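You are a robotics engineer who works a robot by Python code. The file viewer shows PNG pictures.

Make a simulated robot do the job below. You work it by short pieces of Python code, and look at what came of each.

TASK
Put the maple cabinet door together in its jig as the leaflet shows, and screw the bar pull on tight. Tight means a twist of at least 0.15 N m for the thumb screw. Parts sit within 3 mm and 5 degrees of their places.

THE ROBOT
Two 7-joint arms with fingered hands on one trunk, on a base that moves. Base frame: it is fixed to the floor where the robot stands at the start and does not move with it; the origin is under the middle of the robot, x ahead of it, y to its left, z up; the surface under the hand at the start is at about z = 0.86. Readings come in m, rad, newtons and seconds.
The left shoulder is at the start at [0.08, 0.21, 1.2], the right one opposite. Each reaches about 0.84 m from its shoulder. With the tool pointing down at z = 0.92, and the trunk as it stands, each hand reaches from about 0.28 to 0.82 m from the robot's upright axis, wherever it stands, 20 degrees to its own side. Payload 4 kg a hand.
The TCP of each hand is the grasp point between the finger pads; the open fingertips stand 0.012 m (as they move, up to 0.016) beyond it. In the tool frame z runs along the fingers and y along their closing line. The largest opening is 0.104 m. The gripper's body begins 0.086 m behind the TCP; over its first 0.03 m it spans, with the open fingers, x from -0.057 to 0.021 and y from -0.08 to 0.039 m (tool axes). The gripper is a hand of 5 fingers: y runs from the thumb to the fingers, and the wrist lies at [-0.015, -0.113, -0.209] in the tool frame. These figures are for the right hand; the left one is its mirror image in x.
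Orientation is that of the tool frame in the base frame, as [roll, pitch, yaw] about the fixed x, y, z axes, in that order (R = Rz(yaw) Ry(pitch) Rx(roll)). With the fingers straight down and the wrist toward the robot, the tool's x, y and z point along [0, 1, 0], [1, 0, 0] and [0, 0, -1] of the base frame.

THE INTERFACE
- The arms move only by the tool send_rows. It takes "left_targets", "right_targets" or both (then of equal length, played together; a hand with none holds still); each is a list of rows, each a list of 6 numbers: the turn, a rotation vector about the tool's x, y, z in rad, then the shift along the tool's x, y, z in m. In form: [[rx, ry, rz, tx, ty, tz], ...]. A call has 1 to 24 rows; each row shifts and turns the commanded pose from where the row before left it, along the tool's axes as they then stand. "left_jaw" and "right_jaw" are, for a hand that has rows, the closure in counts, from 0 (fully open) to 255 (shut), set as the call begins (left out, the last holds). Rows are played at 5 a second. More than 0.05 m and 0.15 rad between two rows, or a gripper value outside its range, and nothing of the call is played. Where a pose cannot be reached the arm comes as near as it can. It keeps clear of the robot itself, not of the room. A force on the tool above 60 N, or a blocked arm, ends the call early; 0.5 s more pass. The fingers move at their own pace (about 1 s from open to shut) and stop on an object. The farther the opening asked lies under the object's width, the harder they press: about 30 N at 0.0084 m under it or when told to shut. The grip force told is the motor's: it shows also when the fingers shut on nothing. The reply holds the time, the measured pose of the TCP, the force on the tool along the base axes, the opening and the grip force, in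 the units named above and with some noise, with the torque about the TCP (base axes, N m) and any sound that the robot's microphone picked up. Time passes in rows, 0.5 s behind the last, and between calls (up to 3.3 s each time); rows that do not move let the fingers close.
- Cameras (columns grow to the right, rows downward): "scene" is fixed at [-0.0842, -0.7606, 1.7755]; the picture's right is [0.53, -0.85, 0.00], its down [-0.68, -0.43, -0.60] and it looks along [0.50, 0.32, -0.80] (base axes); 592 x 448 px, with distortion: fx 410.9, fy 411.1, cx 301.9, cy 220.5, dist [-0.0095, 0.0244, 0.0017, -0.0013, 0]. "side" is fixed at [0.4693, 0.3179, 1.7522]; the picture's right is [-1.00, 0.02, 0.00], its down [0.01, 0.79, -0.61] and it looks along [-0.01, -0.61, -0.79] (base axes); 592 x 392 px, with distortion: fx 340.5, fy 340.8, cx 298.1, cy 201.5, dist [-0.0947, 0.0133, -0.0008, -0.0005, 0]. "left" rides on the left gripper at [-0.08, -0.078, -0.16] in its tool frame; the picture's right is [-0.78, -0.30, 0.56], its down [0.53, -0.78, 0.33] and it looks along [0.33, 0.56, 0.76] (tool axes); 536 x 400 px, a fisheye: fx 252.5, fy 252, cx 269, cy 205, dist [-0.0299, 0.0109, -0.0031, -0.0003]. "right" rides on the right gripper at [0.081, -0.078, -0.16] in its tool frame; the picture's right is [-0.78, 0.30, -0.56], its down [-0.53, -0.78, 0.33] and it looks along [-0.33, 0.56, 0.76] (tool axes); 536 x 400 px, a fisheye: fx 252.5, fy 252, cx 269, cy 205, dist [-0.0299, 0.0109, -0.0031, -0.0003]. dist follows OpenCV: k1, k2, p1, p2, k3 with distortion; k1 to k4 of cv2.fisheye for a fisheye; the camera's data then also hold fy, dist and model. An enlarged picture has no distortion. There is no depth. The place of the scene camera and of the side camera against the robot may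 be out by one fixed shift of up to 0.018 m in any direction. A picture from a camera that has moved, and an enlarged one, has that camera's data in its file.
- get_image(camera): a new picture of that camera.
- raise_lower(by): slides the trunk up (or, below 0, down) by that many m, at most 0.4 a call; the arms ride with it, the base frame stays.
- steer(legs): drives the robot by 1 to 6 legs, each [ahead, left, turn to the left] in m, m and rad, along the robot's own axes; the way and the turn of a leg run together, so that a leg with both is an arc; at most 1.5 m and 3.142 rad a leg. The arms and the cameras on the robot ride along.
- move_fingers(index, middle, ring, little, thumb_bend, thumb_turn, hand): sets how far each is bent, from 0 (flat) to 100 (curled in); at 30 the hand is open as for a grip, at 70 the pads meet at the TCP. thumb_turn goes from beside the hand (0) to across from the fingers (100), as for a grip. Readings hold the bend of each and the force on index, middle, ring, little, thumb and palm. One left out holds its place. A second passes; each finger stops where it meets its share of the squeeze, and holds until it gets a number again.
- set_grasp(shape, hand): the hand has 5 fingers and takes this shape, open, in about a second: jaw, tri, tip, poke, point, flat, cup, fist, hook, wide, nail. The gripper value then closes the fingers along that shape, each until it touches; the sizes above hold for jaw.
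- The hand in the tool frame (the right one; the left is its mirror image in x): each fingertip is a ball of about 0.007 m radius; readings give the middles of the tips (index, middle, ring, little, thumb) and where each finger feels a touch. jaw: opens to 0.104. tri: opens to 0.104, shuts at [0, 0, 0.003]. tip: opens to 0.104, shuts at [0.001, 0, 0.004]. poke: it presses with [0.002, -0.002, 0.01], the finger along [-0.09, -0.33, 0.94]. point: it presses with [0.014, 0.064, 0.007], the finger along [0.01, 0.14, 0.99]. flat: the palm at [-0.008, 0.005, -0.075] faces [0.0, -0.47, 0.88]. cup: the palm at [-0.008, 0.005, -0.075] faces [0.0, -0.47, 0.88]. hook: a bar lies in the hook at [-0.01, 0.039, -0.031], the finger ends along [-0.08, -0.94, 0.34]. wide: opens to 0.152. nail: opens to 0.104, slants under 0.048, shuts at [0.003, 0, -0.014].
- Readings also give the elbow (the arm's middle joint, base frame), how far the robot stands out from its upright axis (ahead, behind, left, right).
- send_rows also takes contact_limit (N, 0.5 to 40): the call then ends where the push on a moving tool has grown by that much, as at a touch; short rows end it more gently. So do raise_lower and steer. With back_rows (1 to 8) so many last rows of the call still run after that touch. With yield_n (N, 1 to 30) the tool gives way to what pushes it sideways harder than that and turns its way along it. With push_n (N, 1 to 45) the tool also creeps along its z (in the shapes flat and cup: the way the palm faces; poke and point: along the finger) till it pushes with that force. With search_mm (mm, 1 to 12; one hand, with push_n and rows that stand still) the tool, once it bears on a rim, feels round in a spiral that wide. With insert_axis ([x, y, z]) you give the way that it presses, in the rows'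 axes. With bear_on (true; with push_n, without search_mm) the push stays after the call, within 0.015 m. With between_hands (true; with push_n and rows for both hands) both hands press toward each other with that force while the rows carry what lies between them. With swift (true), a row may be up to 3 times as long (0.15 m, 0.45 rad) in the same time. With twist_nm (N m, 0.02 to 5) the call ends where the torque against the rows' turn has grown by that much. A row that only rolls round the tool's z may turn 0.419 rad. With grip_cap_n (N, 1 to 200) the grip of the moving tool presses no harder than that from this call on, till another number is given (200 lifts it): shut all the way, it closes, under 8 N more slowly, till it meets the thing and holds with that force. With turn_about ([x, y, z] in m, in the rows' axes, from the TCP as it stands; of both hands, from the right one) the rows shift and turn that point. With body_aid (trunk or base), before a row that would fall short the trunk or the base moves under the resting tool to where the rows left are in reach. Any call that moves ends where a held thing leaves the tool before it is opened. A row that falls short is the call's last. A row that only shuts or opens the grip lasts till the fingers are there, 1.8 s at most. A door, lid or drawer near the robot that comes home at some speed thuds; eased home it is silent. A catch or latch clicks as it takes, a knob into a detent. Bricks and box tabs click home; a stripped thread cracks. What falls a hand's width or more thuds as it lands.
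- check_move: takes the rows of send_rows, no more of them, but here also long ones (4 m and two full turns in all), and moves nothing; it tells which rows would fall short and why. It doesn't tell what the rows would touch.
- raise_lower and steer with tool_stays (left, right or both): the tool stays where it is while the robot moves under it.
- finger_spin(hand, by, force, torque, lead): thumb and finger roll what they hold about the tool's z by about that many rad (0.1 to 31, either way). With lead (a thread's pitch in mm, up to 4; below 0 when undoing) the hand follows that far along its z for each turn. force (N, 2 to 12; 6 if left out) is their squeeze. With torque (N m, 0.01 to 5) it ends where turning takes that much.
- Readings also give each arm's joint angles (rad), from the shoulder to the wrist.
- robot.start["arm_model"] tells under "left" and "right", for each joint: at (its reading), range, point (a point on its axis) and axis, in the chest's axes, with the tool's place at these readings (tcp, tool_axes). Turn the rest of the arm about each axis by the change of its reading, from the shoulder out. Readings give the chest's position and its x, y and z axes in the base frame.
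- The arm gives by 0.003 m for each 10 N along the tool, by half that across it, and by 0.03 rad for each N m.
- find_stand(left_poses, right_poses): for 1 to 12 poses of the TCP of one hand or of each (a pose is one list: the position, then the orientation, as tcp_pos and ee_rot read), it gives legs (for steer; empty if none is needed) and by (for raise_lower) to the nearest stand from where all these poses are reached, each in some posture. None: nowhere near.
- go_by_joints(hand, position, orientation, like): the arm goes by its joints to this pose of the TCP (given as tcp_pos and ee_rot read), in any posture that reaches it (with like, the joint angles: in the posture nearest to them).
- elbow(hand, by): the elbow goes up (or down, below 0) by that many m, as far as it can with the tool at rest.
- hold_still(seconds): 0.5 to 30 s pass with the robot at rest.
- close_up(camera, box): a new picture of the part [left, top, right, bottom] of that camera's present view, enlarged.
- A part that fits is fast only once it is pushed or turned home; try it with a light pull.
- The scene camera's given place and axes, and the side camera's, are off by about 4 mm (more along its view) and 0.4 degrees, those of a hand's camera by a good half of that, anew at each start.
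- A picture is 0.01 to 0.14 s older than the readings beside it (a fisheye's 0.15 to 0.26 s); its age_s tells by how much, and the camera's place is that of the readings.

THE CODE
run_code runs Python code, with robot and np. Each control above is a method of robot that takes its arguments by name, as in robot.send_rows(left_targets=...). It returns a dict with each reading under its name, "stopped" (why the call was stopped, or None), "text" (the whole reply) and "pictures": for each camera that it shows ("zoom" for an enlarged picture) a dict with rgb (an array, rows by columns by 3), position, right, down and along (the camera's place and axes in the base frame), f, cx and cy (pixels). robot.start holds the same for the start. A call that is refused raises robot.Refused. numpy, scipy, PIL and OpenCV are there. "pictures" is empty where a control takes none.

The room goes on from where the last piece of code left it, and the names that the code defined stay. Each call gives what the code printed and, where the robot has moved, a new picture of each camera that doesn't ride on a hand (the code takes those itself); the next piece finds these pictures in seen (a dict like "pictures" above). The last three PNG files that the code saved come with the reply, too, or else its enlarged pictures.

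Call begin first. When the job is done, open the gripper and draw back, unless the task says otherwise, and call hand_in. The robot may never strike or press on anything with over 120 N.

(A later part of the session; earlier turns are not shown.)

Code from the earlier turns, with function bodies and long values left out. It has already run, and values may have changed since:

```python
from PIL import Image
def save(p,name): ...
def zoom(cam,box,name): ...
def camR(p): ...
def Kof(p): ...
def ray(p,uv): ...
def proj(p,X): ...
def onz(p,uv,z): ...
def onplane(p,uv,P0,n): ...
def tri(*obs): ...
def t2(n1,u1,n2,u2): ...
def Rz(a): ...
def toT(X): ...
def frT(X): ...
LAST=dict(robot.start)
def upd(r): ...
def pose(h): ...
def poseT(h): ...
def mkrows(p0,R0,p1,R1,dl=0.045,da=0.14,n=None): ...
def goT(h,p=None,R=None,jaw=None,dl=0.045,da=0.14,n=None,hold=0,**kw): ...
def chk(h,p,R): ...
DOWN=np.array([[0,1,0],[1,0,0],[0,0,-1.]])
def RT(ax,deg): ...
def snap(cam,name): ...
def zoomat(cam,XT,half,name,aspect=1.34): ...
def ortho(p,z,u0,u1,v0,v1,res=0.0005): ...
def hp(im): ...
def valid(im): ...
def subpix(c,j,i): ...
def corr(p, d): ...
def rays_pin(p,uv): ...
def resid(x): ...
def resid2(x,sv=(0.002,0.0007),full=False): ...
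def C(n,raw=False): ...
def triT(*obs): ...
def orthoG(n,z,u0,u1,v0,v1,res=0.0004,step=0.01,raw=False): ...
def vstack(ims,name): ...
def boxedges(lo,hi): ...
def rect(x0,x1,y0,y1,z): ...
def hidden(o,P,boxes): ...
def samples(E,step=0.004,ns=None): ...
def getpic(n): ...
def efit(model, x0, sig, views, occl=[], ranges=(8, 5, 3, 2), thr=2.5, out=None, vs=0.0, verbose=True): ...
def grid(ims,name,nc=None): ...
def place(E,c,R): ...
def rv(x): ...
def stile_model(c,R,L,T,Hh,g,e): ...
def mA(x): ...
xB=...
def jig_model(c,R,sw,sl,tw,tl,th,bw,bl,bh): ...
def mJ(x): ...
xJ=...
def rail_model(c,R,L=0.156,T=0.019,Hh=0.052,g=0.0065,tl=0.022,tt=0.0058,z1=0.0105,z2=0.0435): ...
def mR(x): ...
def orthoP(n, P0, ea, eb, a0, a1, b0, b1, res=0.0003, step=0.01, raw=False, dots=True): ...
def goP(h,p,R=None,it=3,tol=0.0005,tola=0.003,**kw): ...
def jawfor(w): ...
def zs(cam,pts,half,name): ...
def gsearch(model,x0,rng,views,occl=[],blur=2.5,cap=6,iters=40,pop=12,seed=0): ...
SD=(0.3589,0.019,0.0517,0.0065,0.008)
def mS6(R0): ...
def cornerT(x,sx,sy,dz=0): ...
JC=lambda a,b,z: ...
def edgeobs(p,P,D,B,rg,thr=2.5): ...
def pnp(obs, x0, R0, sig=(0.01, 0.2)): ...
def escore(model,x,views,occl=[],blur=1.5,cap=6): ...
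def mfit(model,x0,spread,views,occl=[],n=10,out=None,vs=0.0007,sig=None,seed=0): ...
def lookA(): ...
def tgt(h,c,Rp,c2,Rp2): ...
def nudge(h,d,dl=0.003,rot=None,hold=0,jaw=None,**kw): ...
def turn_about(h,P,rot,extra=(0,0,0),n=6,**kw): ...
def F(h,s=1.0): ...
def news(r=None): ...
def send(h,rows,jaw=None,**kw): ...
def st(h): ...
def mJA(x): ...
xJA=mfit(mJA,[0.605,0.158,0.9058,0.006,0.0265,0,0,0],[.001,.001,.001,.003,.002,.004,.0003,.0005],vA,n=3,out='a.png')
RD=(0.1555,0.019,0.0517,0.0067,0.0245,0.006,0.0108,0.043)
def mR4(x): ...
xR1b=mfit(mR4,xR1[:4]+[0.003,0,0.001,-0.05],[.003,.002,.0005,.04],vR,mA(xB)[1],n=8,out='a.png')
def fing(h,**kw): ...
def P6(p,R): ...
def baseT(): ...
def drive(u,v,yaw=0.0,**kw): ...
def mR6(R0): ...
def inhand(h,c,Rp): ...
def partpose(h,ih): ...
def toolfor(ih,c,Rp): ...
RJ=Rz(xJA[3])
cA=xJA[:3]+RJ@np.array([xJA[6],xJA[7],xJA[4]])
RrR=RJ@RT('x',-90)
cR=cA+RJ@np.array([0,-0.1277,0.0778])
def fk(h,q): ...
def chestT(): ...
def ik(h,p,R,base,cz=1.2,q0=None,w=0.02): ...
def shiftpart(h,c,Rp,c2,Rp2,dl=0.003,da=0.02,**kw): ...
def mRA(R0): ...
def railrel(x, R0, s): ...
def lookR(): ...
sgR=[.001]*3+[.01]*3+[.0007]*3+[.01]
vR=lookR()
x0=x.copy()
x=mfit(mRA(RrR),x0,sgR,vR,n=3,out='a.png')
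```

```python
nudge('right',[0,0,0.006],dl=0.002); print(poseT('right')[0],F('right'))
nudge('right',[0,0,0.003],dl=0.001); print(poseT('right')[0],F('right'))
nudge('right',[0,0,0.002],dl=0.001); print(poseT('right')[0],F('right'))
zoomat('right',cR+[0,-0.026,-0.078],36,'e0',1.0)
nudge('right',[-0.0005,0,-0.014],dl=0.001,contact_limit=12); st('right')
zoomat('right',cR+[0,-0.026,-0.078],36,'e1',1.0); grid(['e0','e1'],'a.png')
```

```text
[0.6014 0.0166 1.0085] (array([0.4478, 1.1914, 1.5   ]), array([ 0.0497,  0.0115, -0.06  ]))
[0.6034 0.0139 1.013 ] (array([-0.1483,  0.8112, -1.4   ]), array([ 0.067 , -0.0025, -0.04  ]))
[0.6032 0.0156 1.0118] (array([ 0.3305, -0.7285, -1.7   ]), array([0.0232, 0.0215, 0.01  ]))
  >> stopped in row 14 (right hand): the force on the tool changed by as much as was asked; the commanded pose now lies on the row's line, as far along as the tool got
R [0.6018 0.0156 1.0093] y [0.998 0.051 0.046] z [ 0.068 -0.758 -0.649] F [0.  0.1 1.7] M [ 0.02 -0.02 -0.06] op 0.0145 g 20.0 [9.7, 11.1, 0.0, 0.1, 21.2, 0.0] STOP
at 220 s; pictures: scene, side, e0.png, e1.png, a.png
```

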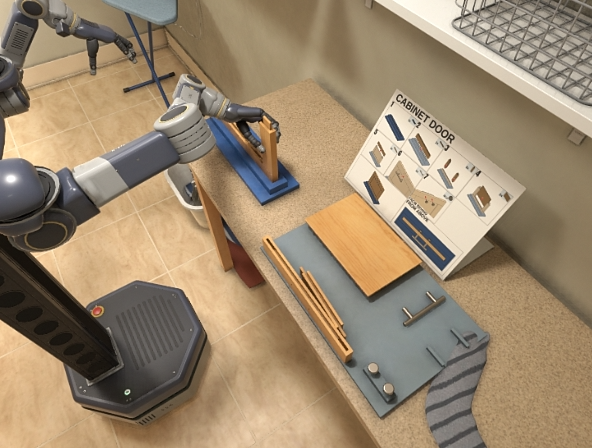

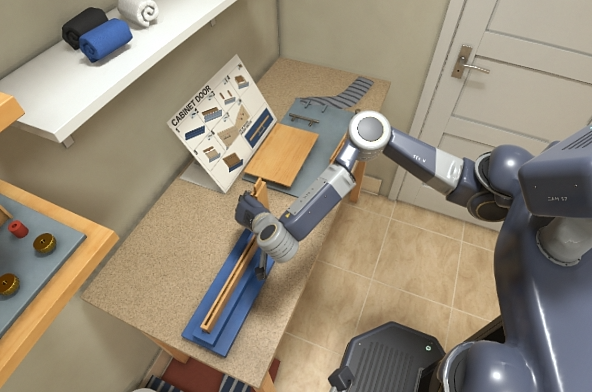

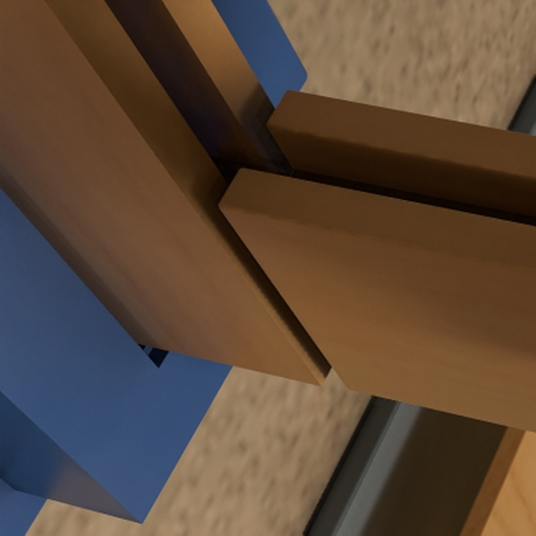

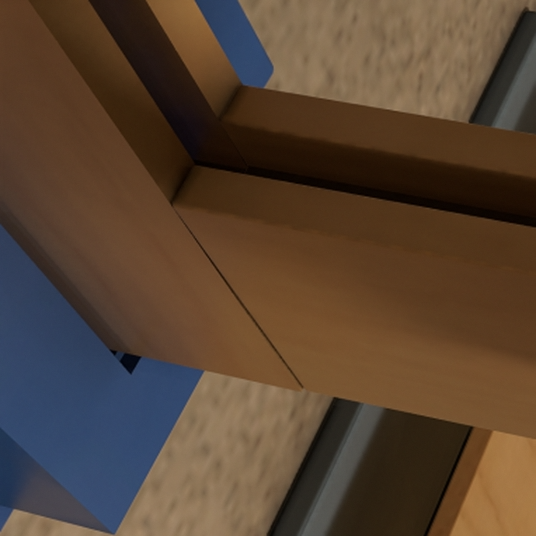

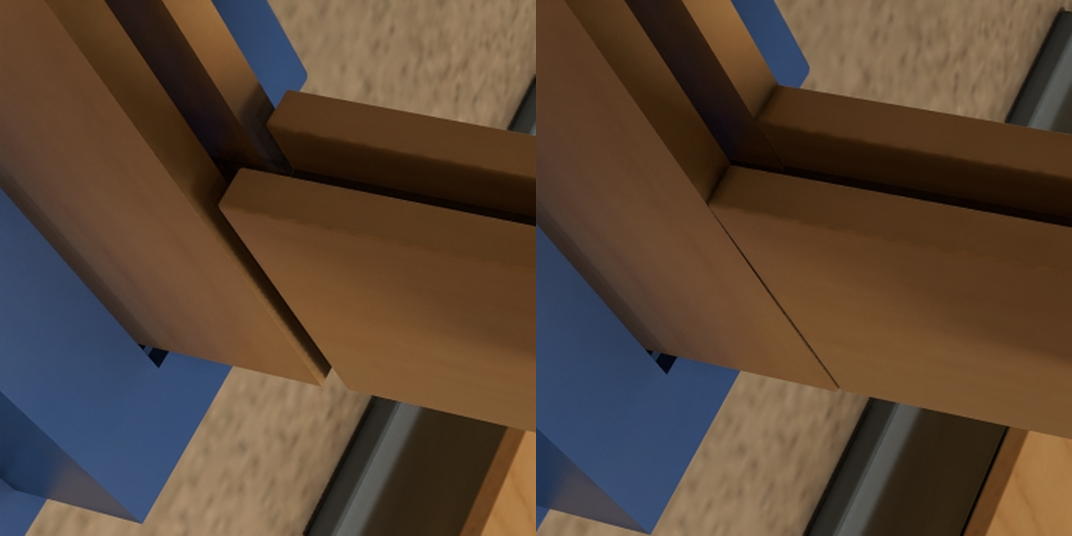

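```python
fing('right',index=50,middle=50,thumb_bend=50,ring=50,little=50)
st('right')
p,R=poseT('right'); goT('right',p-R[:,2]*0.06,R,dl=0.01)
vR=lookR(); x=efit(mRA(RrR),np.r_[cR+[0,0.0015,0],0,0,0,0,0.001,0,0],sgR,vR,vs=0.0007,out='a.png'); d=railrel(x,RrR,1); xRR=x.copy()
p,R=poseT('right'); goT('right',p+[-0.08,0.0,0.08],R,dl=0.02)
goT('right',[0.45,-0.05,1.17],DOWN,dl=0.03,da=0.1); st('right')
```

```text
[50.0, 50.0, 50.0, 50.0, 50.0, 100.0] [[0.0067, 0.0334, 0.004], [-0.0109, 0.0333, 0.0033], [-0.0271, 0.0328, -0.0003], [-0.0413, 0.035, -0.012], [-0.0085, -0.0331, 0.0018]] [0.1, 0.1, 0.0, 0.1, 0.1, 0.0] 0.0524 0.0
R [0.6024 0.0165 1.0075] y [0.998 0.058 0.039] z [ 0.069 -0.756 -0.651] F [-0.6  0.2  0.6] M [-0.02 -0.04  0.  ] op 0.0524 g 0.0 [0.1, 0.1, 0.0, 0.1, 0.1, 0.0] 
n 756 med px 0.24 x [ 0.6066  0.0285  1.0116  0.0026  0.0021  0.0131 -0.      0.0013 -0.0005 -0.0025] ('shifts', array([-0.5,  0.2, -0.4, -0.5,  0.2,  0. ,  0.3, -1.4,  0.6,  0.6,  0.7, -0.9]))
tip-mouth mm [  0.17  -0.7  -24.5 ] rot [0.0026 0.0021 0.0131]
R [ 0.4515 -0.0495  1.1677] y [1.    0.    0.002] z [ 0.002  0.006 -1.   ] F [0.2 0.8 0. ] M [0.01 0.03 0.02] op 0.0522 g 0.0 [0.1, 0.1, 0.0, 0.0, 0.1, 0.0]
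at 228 s; pictures: scene, side, g3_0.png, g4_0.png, a.png
```

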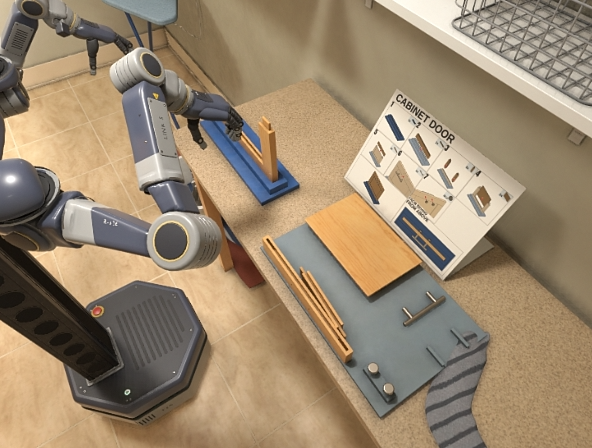

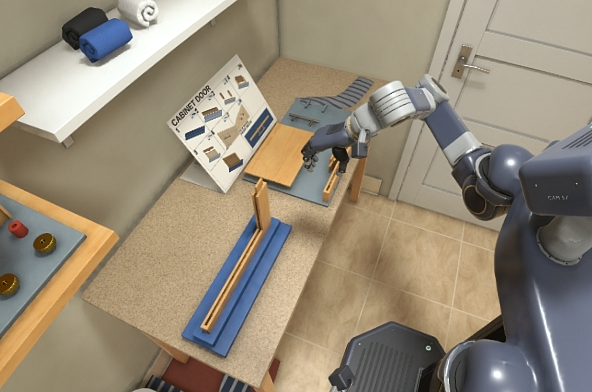

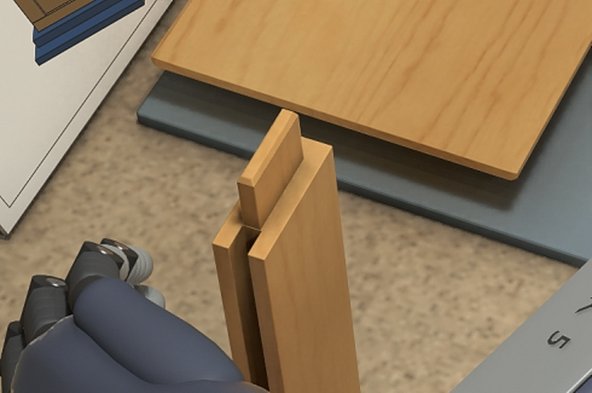

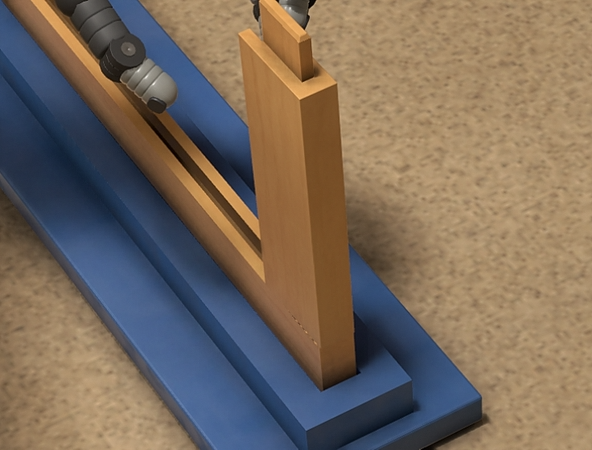

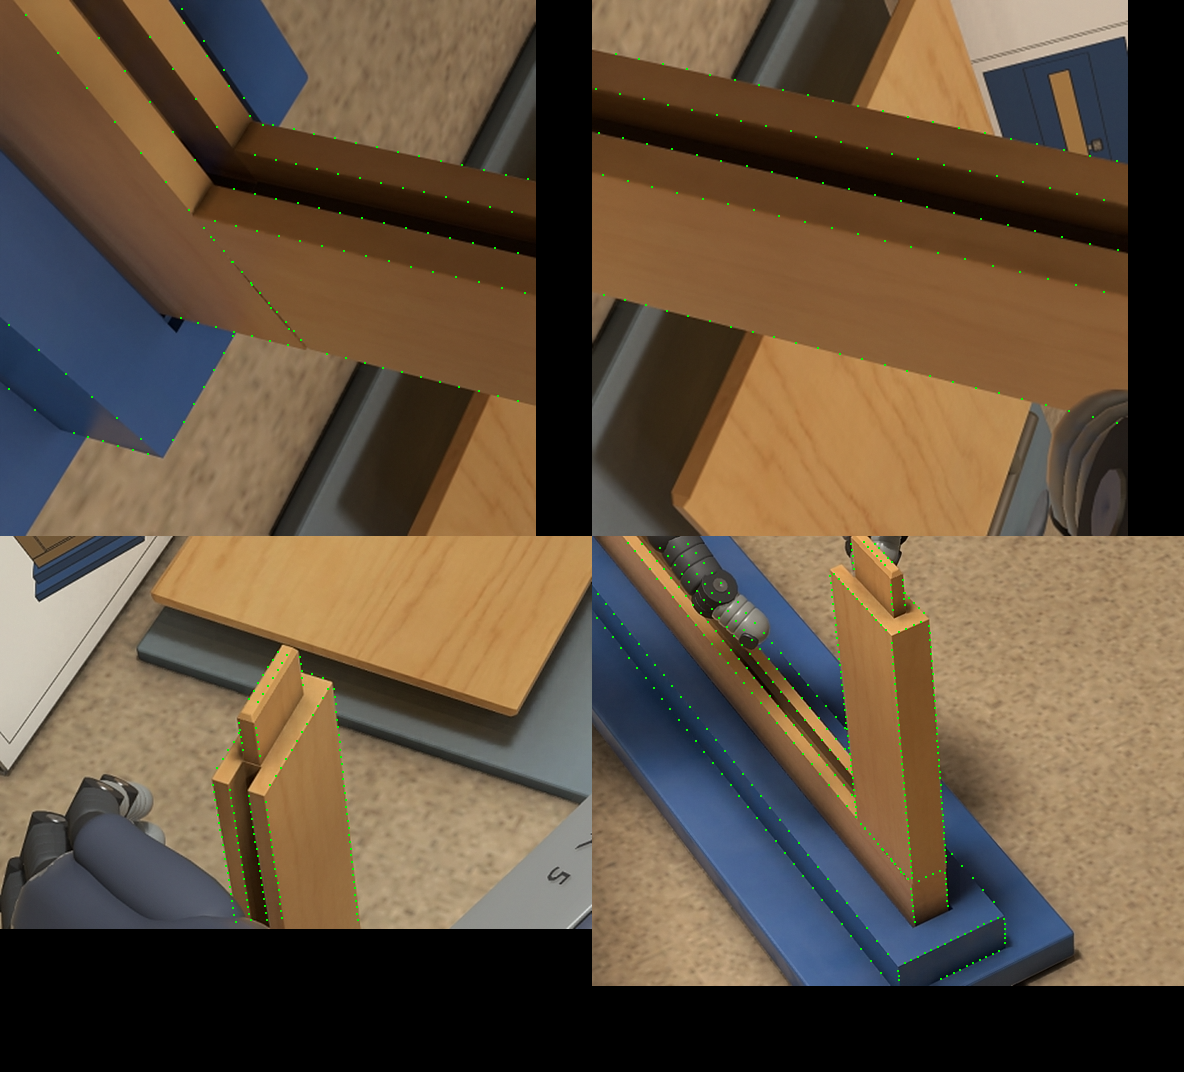

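```python
drive(0.02,-0.10)
r=upd(robot.set_grasp(shape='tri',hand='right'))
goT('right',[0.52,-0.33,1.02],DOWN,jaw=150,hold=1); st('right')
vB=zs('right',[[0.48,-0.21,0.92],[0.48,-0.32,0.92],[0.48,-0.50,0.92]],36,'g2')+zs('side',[[0.48,-0.25,0.9]],25,'g3')
def mS4(x): return stile_model(x[:3],Rz(x[3]),*SD)
xB2=mfit(mS4,np.r_[xB[:2],0.925,xB[3]],[.002,.002,.0005,.01],vB,mR4(xR1b)[1],n=3,out='a.png')
print(toT(onz(C('g2_0'),(100,300),0.873)))
```

```text
base [ 0.0173 -0.0979  0.0019]
R [ 0.5204 -0.3281  1.019 ] y [1.    0.001 0.002] z [ 0.002  0.003 -1.   ] F [ 0.3 -0.3 -0.4] M [ 0.03 -0.01  0.02] op 0.0413 g 0.0 [0.0, 0.0, 0.1, 0.0, 0.1, 0.0] 
scores [338, 225, 336]
n 340 med px 0.23 x [ 0.4819 -0.3645  0.9241  0.0011] ('shifts', array([ 0.3,  0.4, -0.6,  0.3,  0. , -0.4,  0. , -0.7,  1.1, -0.7,  0.2, -0. ]))
[ 0.4584 -0.1788  0.873 ]
at 232 s; pictures: scene, side, g2_2.png, g3_0.png, a.png
```

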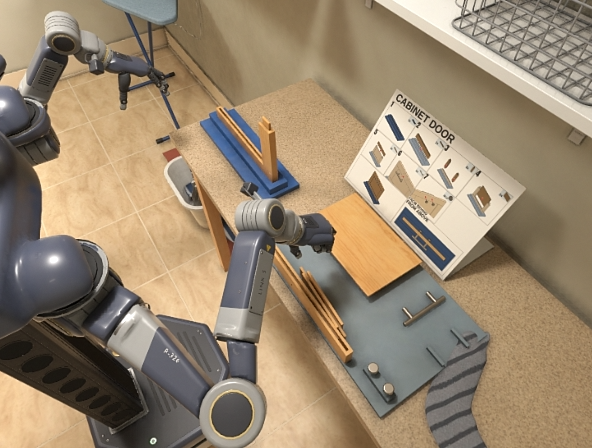

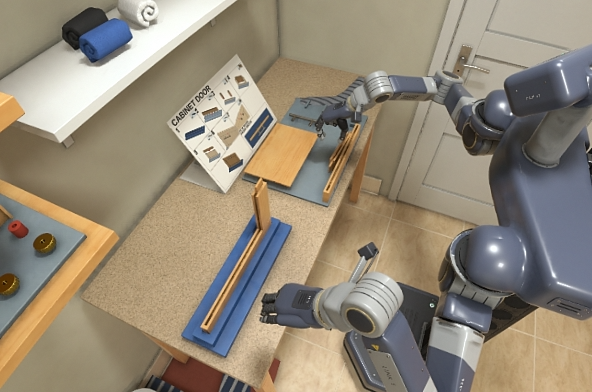

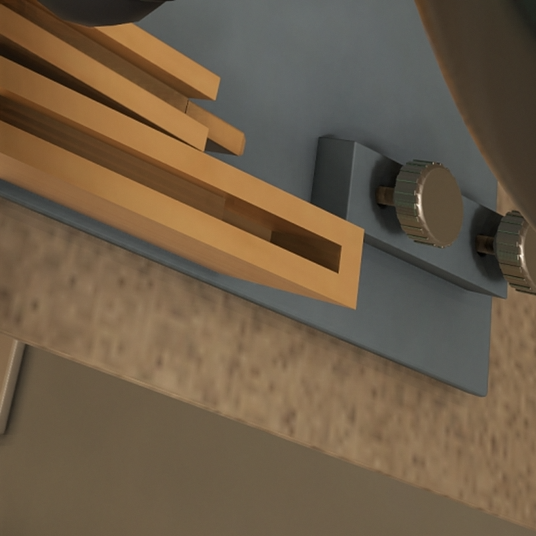

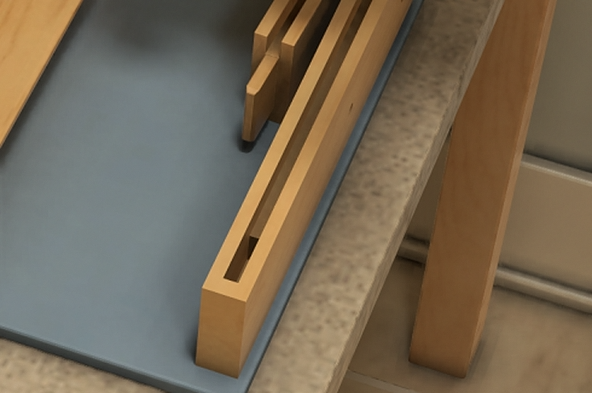

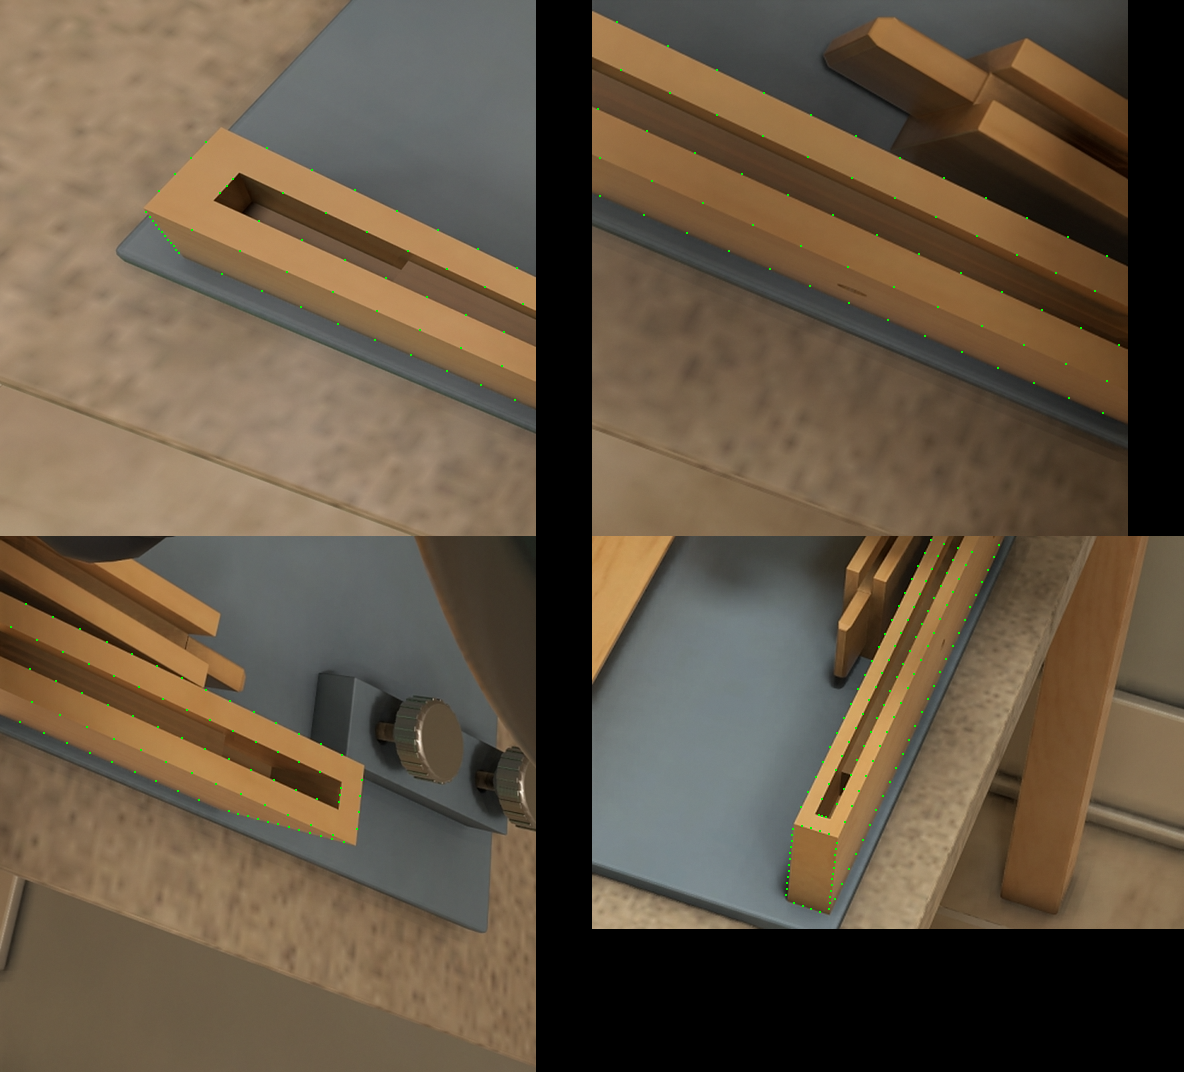

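```python
g=np.array([0.4822,-0.268,0.911]); Rg=Rz(0.004)@DOWN
goT('right',g+[0,0,0.045],Rg); goT('right',g,Rg,dl=0.01,contact_limit=4); st('right')
send('right',[[0.]*6]*2,jaw=255,grip_cap_n=15); st('right'); print(LAST['right_fingertips'])
nudge('right',[0.002,0.04,0],dl=0.008,contact_limit=8); st('right')
vB=zs('right',[[0.48,-0.16,0.92],[0.48,-0.20,0.92]],45,'g2')+zs('side',[[0.48,-0.25,0.9]],30,'g3')
x=mfit(mS4,xB2+[0.002,0.04,0,0],[.002,.002,.0005,.02],vB,mR4(xR1b)[1],n=4,out='a.png')
```

```text
R [ 0.483  -0.2679  0.9094] y [ 1.     0.012 -0.002] z [-0.002 -0.    -1.   ] F [ 1.1  0.3 -0.3] M [0.01 0.   0.  ] op 0.0424 g 0.1 [0.0, 0.1, 0.1, 0.0, 0.1, 0.0] 
R [ 0.4823 -0.2676  0.9097] y [ 1.     0.012 -0.002] z [-0.002 -0.    -1.   ] F [-0.4  1.1 -0.2] M [-0.05 -0.02  0.01] op 0.0149 g 14.6 [6.1, 6.7, 0.0, 0.0, 13.1, 0.0] 
[[0.0075, 0.0134, 0.0048], [-0.0083, 0.0135, 0.0033], [-0.0253, -0.0074, -0.0578], [-0.0359, -0.0074, -0.0646], [-0.0004, -0.0155, 0.0035]]
R [ 0.4847 -0.2279  0.9111] y [ 1.     0.01  -0.002] z [-0.002 -0.    -1.   ] F [-0.8 -1.1 -0.8] M [ 0.   -0.01  0.  ] op 0.0139 g 14.9 [6.3, 7.4, 0.0, 0.0, 13.7, 0.1] 
scores [196, 125, 116, 197]
n 187 med px 0.24 x [ 0.4844 -0.3249  0.9245 -0.011 ] ('shifts', array([ 0. ,  0. , -0.1, -0. ,  0. ,  0. , -0. , -0. , -0.1]))
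at 240 s; pictures: scene, side, g2_1.png, g3_0.png, a.png
```

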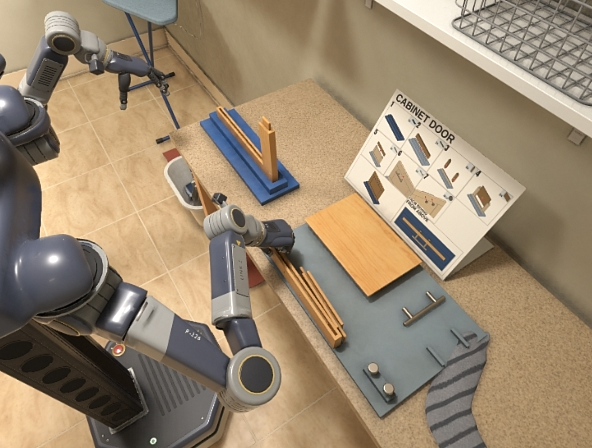

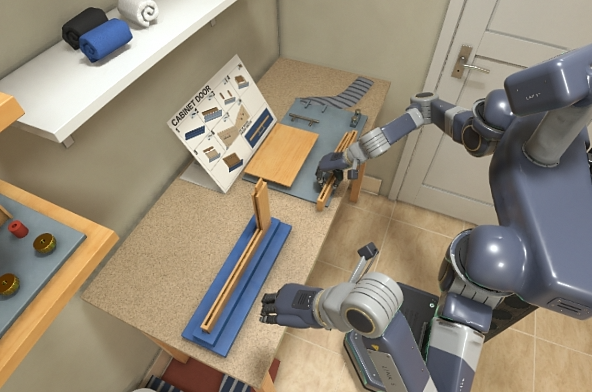

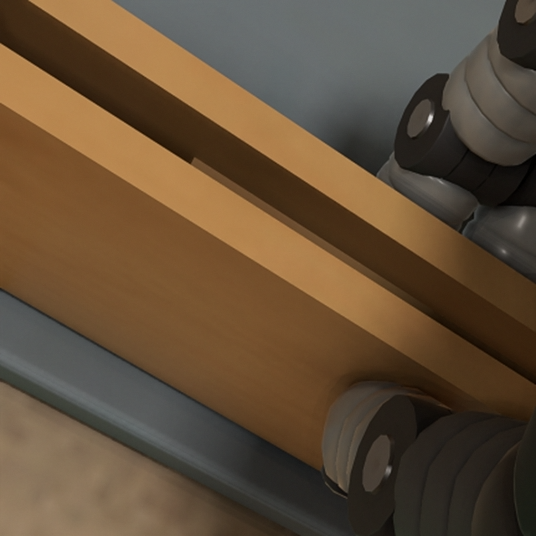

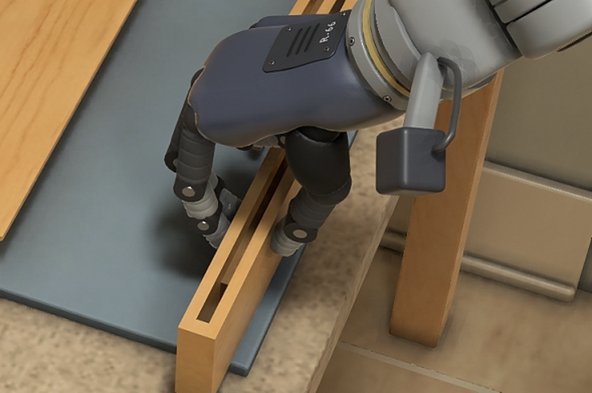

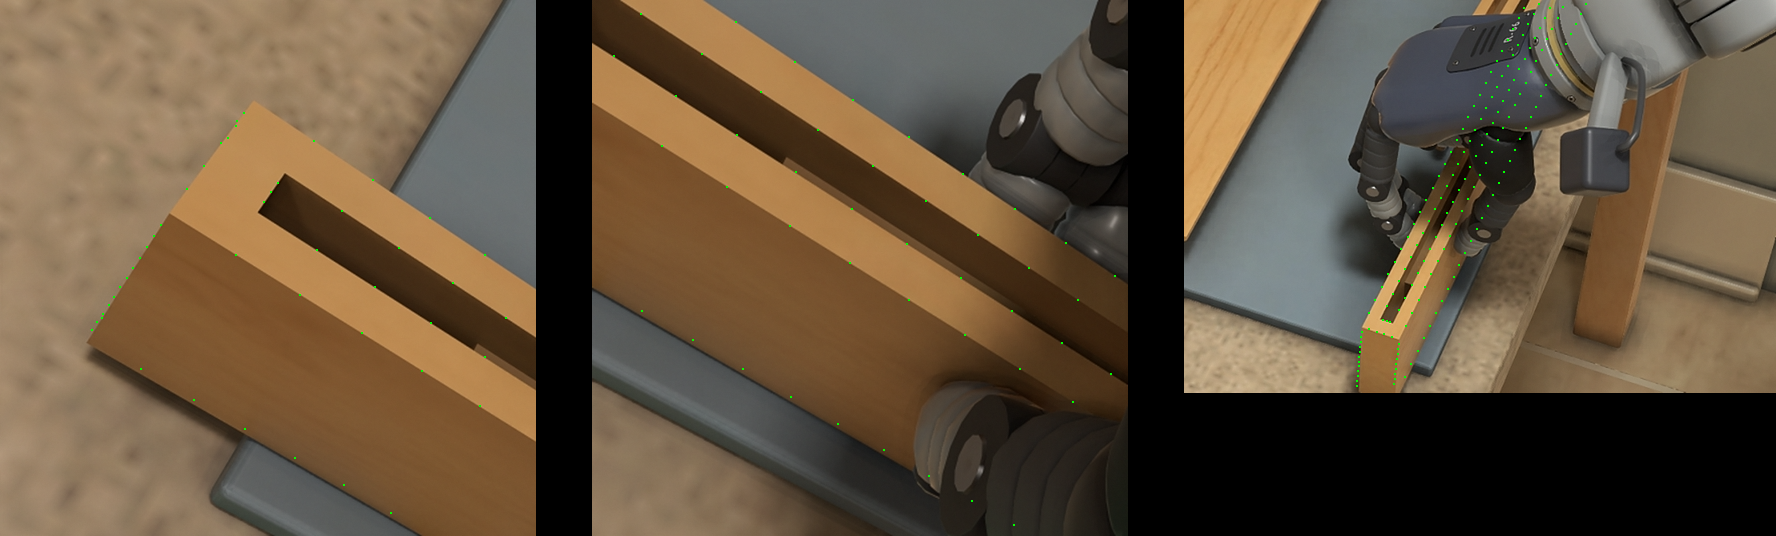

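```python
nudge('right',[0.002,0.058,0],dl=0.008,contact_limit=8); st('right')
send('right',[[0.]*6]*2,jaw=150); nudge('right',[0,0,0.04],dl=0.01)
nudge('right',[0,-0.095,0],dl=0.03,hold=1)
vB=zs('right',[[0.486,-0.11,0.92],[0.486,-0.20,0.92]],45,'g2')+zs('side',[[0.48,-0.2,0.9]],30,'g3')
xB3=mfit(mS4,x+[0.002,0.058,0,0],[.002,.002,.0005,.02],vB,mR4(xR1b)[1],n=4,out='a.png')
g=xB3[:3]+[0,0,-0.012]; Rg=Rz(xB3[3]+0.01)@DOWN
goT('right',g+[0,0,0.03],Rg); goT('right',g,Rg,dl=0.01,contact_limit=4); st('right')
send('right',[[0.]*6]*2,jaw=255,grip_cap_n=30); st('right'); print(LAST['right_fingertips'])
nudge('right',[-0.002,0,0.02],dl=0.004,hold=2); st('right')
```

```text
R [ 0.4873 -0.1694  0.9096] y [ 1.     0.012 -0.002] z [-0.002 -0.    -1.   ] F [0.6 0.1 0.1] M [ 0.03 -0.01 -0.02] op 0.0139 g 15.3 [5.7, 8.4, 0.0, 0.0, 14.0, 0.0] 
scores [265, 160, 265, 265]
n 264 med px 0.24 x [ 0.4852 -0.265   0.9236 -0.0053] ('shifts', array([ 0.1, -0.6, -0.9,  0.2, -0. , -0.5, -0.3,  0.8, -0.3]))
R [ 0.486  -0.2642  0.9098] y [1.    0.001 0.008] z [ 0.008  0.002 -1.   ] F [-0.1 -0.4  0.6] M [ 0.01  0.04 -0.04] op 0.0428 g 0.1 [0.0, 0.0, 0.0, 0.1, 0.0, 0.0] 
R [ 0.4855 -0.2641  0.9098] y [1.    0.001 0.008] z [ 0.008  0.002 -1.   ] F [-0.7  0.5 -0.3] M [ 0.    0.   -0.03] op 0.0104 g 30.0 [18.2, 14.1, 0.0, 0.0, 30.6, 0.0] 
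[[0.0074, 0.0121, 0.0042], [-0.0041, 0.0115, 0.0023], [-0.0249, -0.0073, -0.0589], [-0.0358, -0.0081, -0.0655], [0.0002, -0.0153, 0.0029]]
R [ 0.4839 -0.2648  0.9305] y [1.    0.003 0.01 ] z [ 0.01   0.001 -1.   ] F [ 0.7 -0.  -1.5] M [-0.    0.03  0.03] op 0.0091 g 29.9 [14.6, 14.0, 0.1, 0.0, 28.6, 0.1]
at 253 s; pictures: scene, side, g2_1.png, g3_0.png, a.png
```

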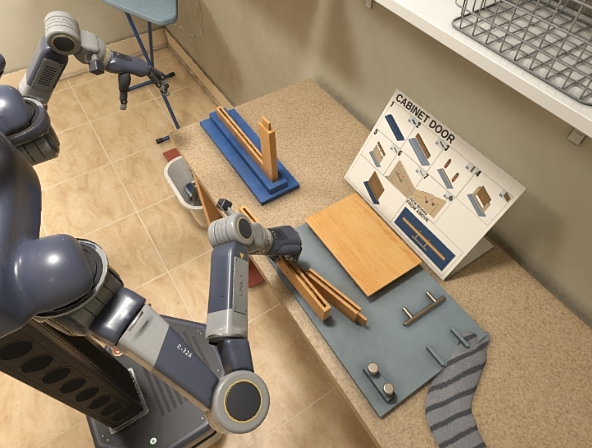

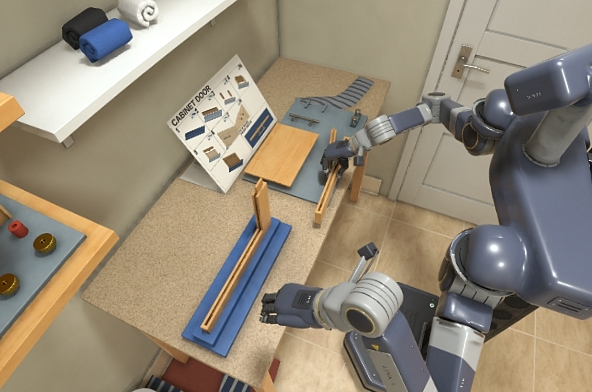

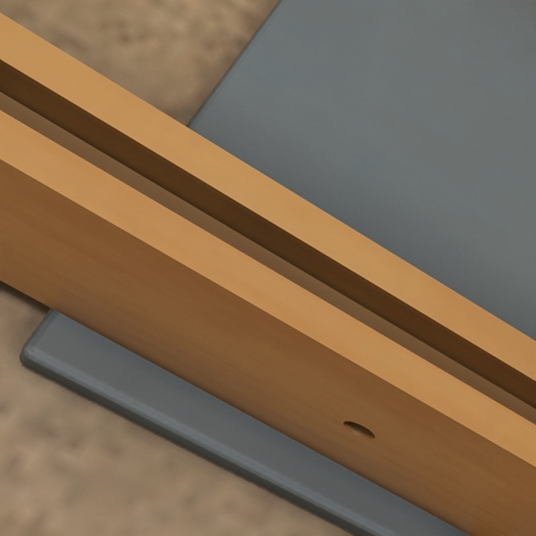

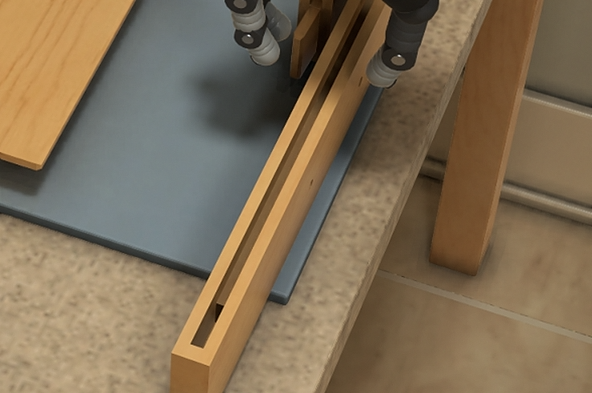

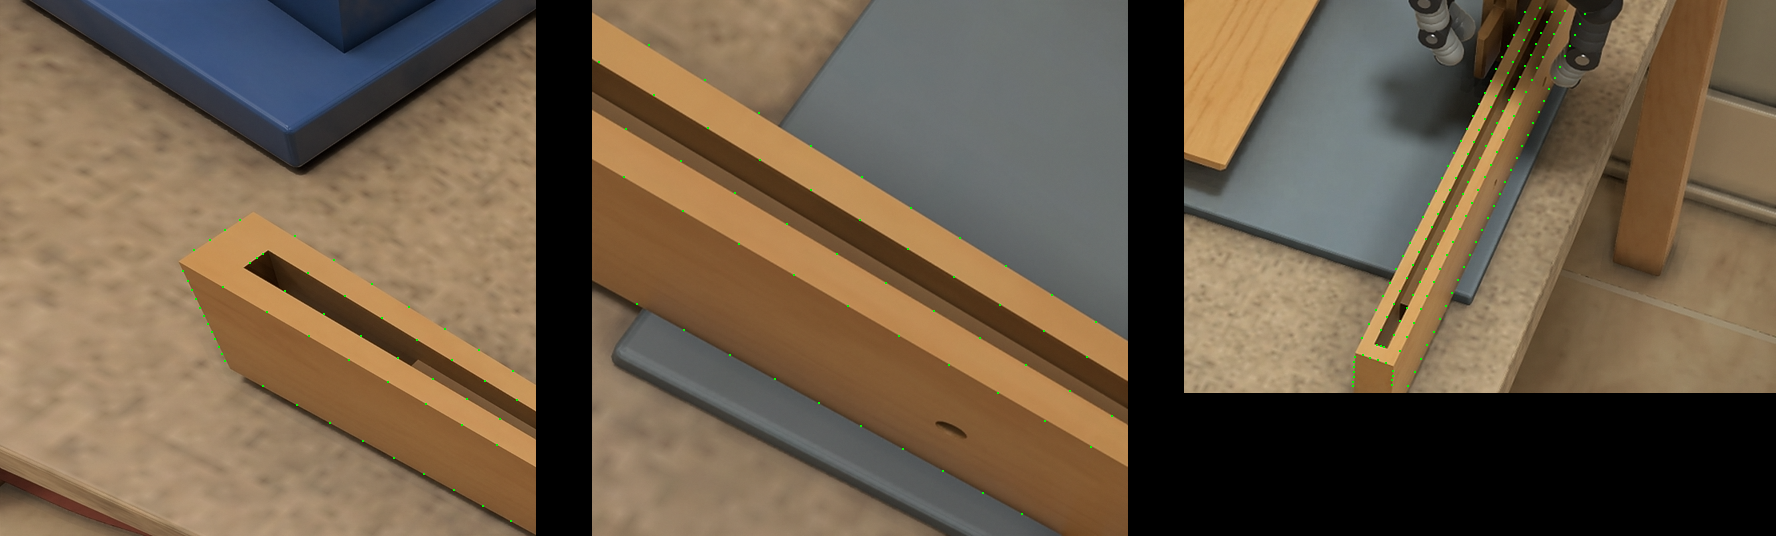

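```python
p,R=poseT('right'); print(F('right'),LAST['right_fingertips'])
zoomat('scene',[0.51,-0.40,0.91],45,'e0',1.3); zoomat('side',[0.50,-0.28,0.91],45,'e1',1.3); zoomat('right',p+[0,0.03,0],70,'e2',1.0); grid(['e0','e1','e2'],'a.png')
```

```text
(array([ 0.6037, -0.6046, -2.1   ]), array([-0.0323, -0.0256,  0.    ])) [[0.0079, 0.0131, 0.0051], [-0.0115, 0.0104, 0.0028], [-0.0254, -0.004, -0.0653], [-0.037, -0.0057, -0.0712], [0.0016, -0.0148, 0.0027]]
at 254 s; pictures: scene, side, e1.png, e2.png, a.png
```

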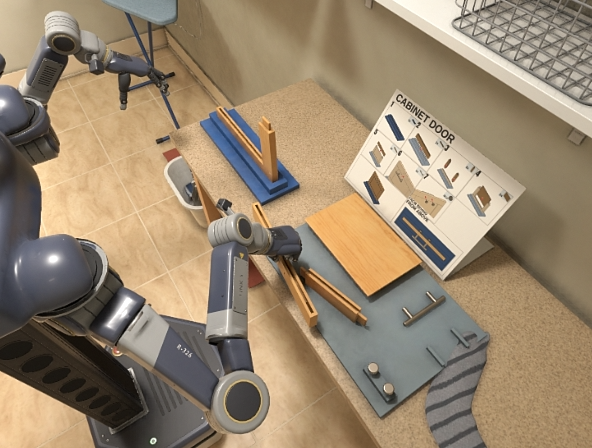

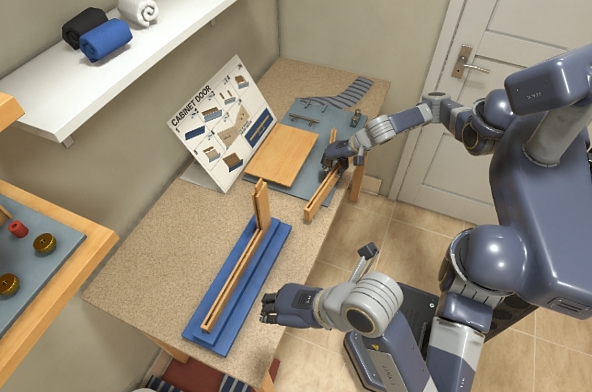

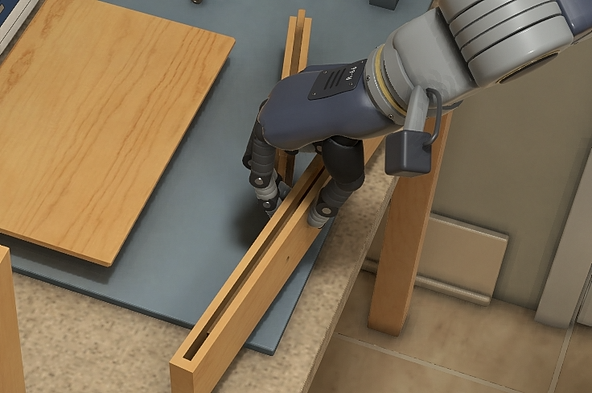

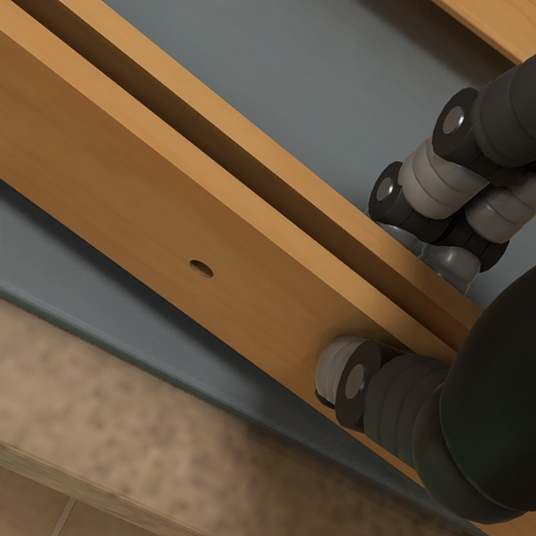

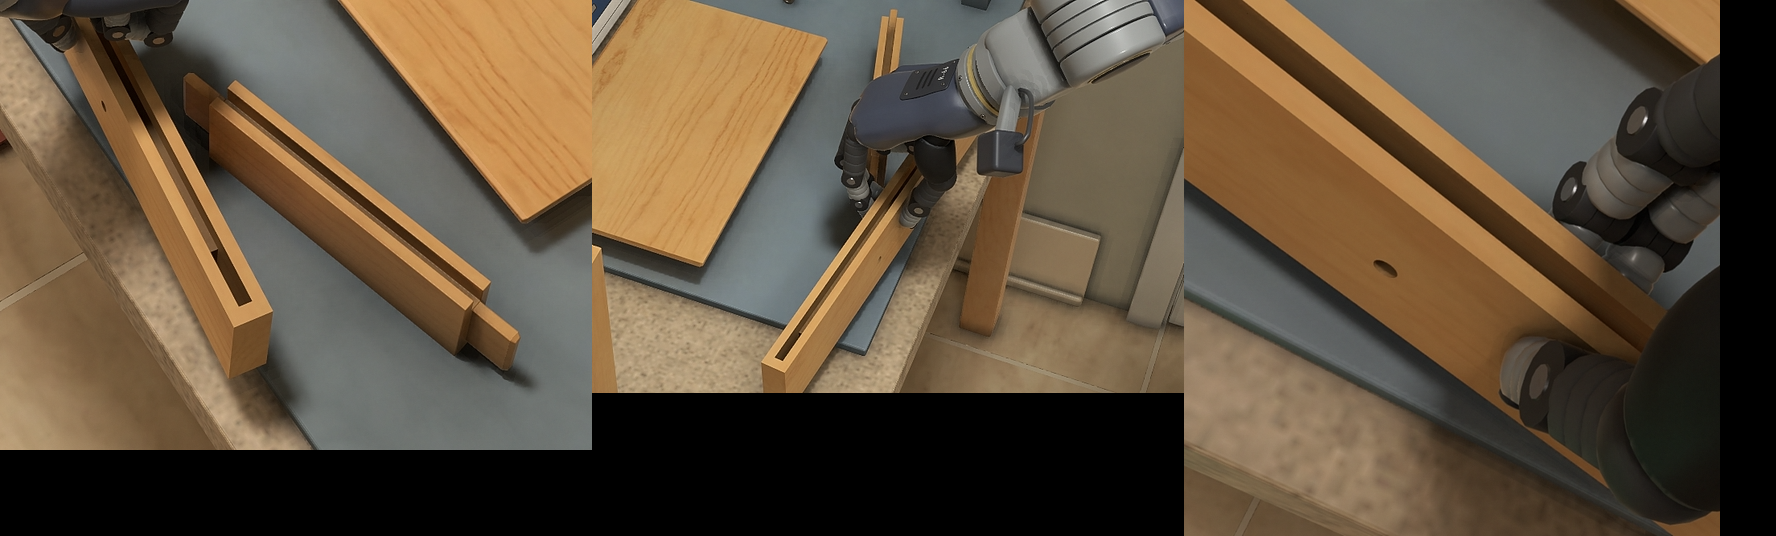

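```python
nudge('right',[-0.01,0,0.06],dl=0.01,grip_cap_n=18); st('right')
ims=[]
for i in range(6):
    upd(robot.hold_still(seconds=0.5)); print(LAST['right_finger forces'],LAST['right_fingertips'][:2],LAST['right_torque'])
    ims.append(Image.fromarray(robot.get_image(camera='right')['pictures']['right']['rgb']))
grid(ims,'a.png')
```

```text
R [ 0.4742 -0.2639  0.9912] y [1.    0.002 0.009] z [ 0.009 -0.001 -1.   ] F [-0.2  0.2 -2.7] M [0.01 0.   0.03] op 0.0097 g 17.5 [7.9, 9.6, 0.1, 0.0, 17.5, 0.0] 
[8.4, 9.2, 0.0, 0.0, 17.5, 0.0] [[0.0101, 0.011, 0.0048], [-0.0092, 0.0142, 0.0036]] [-0.02, -0.04, 0.0]
[9.5, 8.7, 0.0, 0.1, 17.9, 0.0] [[0.0096, 0.0114, 0.0043], [-0.0083, 0.0126, 0.0034]] [-0.03, 0.0, -0.02]
[9.4, 8.7, 0.0, 0.0, 17.9, 0.0] [[0.0096, 0.0114, 0.0043], [-0.0083, 0.0126, 0.0034]] [0.01, -0.01, 0.01]
[9.4, 8.6, 0.0, 0.0, 17.9, 0.0] [[0.0096, 0.0114, 0.0043], [-0.0083, 0.0126, 0.0034]] [0.0, 0.0, 0.03]
[9.4, 8.6, 0.0, 0.1, 17.9, 0.1] [[0.0096, 0.0114, 0.0043], [-0.0083, 0.0126, 0.0034]] [-0.03, -0.01, -0.01]
[9.4, 8.6, 0.0, 0.0, 17.9, 0.1] [[0.0096, 0.0114, 0.0043], [-0.0083, 0.0126, 0.0034]] [0.01, -0.01, -0.01]
at 259 s; pictures: scene, side, a.png
```

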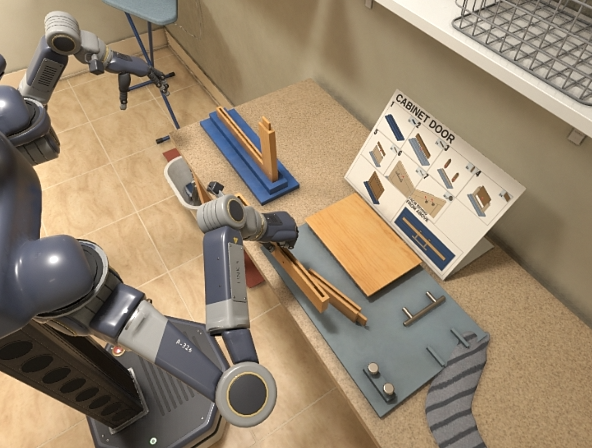

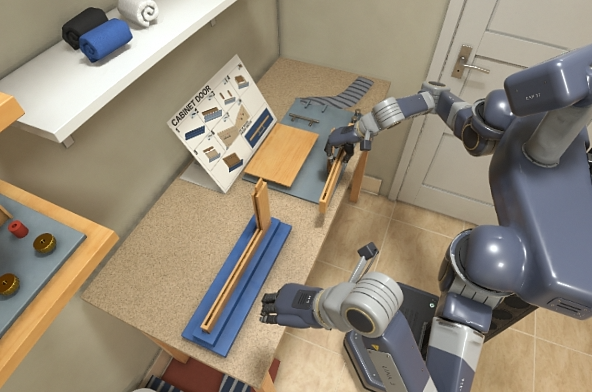

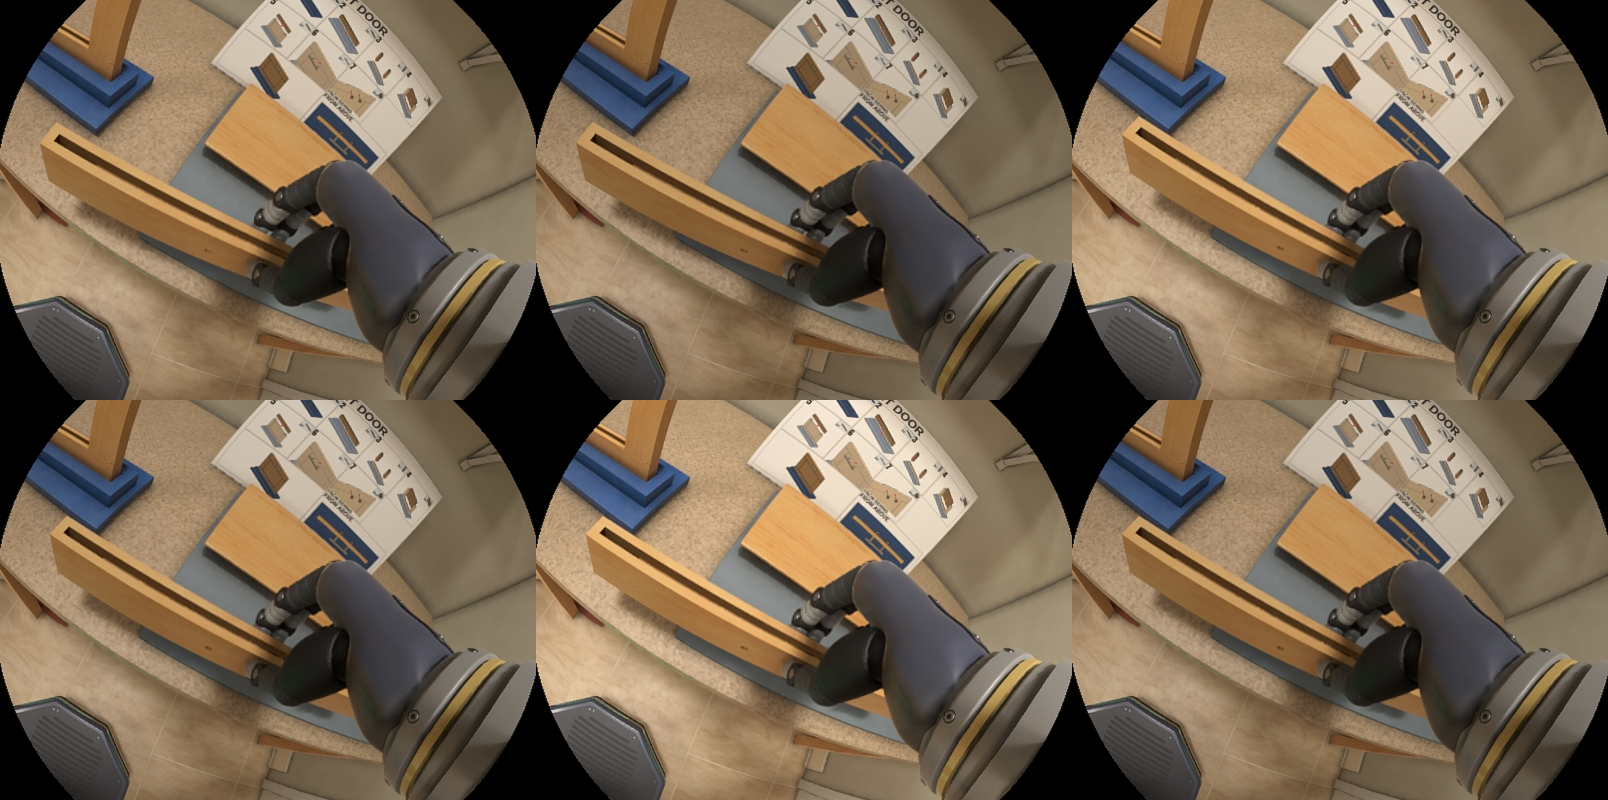

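```python
goT('right',[0.47,-0.27,1.03],RT('z',40)@RT('y',-20)@DOWN,dl=0.01,da=0.05,hold=3); st('right')
p,R=poseT('right'); zoomat('side',p+[0,0,-0.01],24,'e0',1.5)
```

```text
R [ 0.4705 -0.2722  1.0291] y [0.72  0.603 0.343] z [ 0.261  0.223 -0.939] F [ 0.3  0.  -3.3] M [-0.02  0.02  0.02] op 0.0102 g 18.3 [8.9, 8.1, 0.0, 0.0, 17.8, 0.0]
at 263 s; pictures: scene, side, e0.png
```

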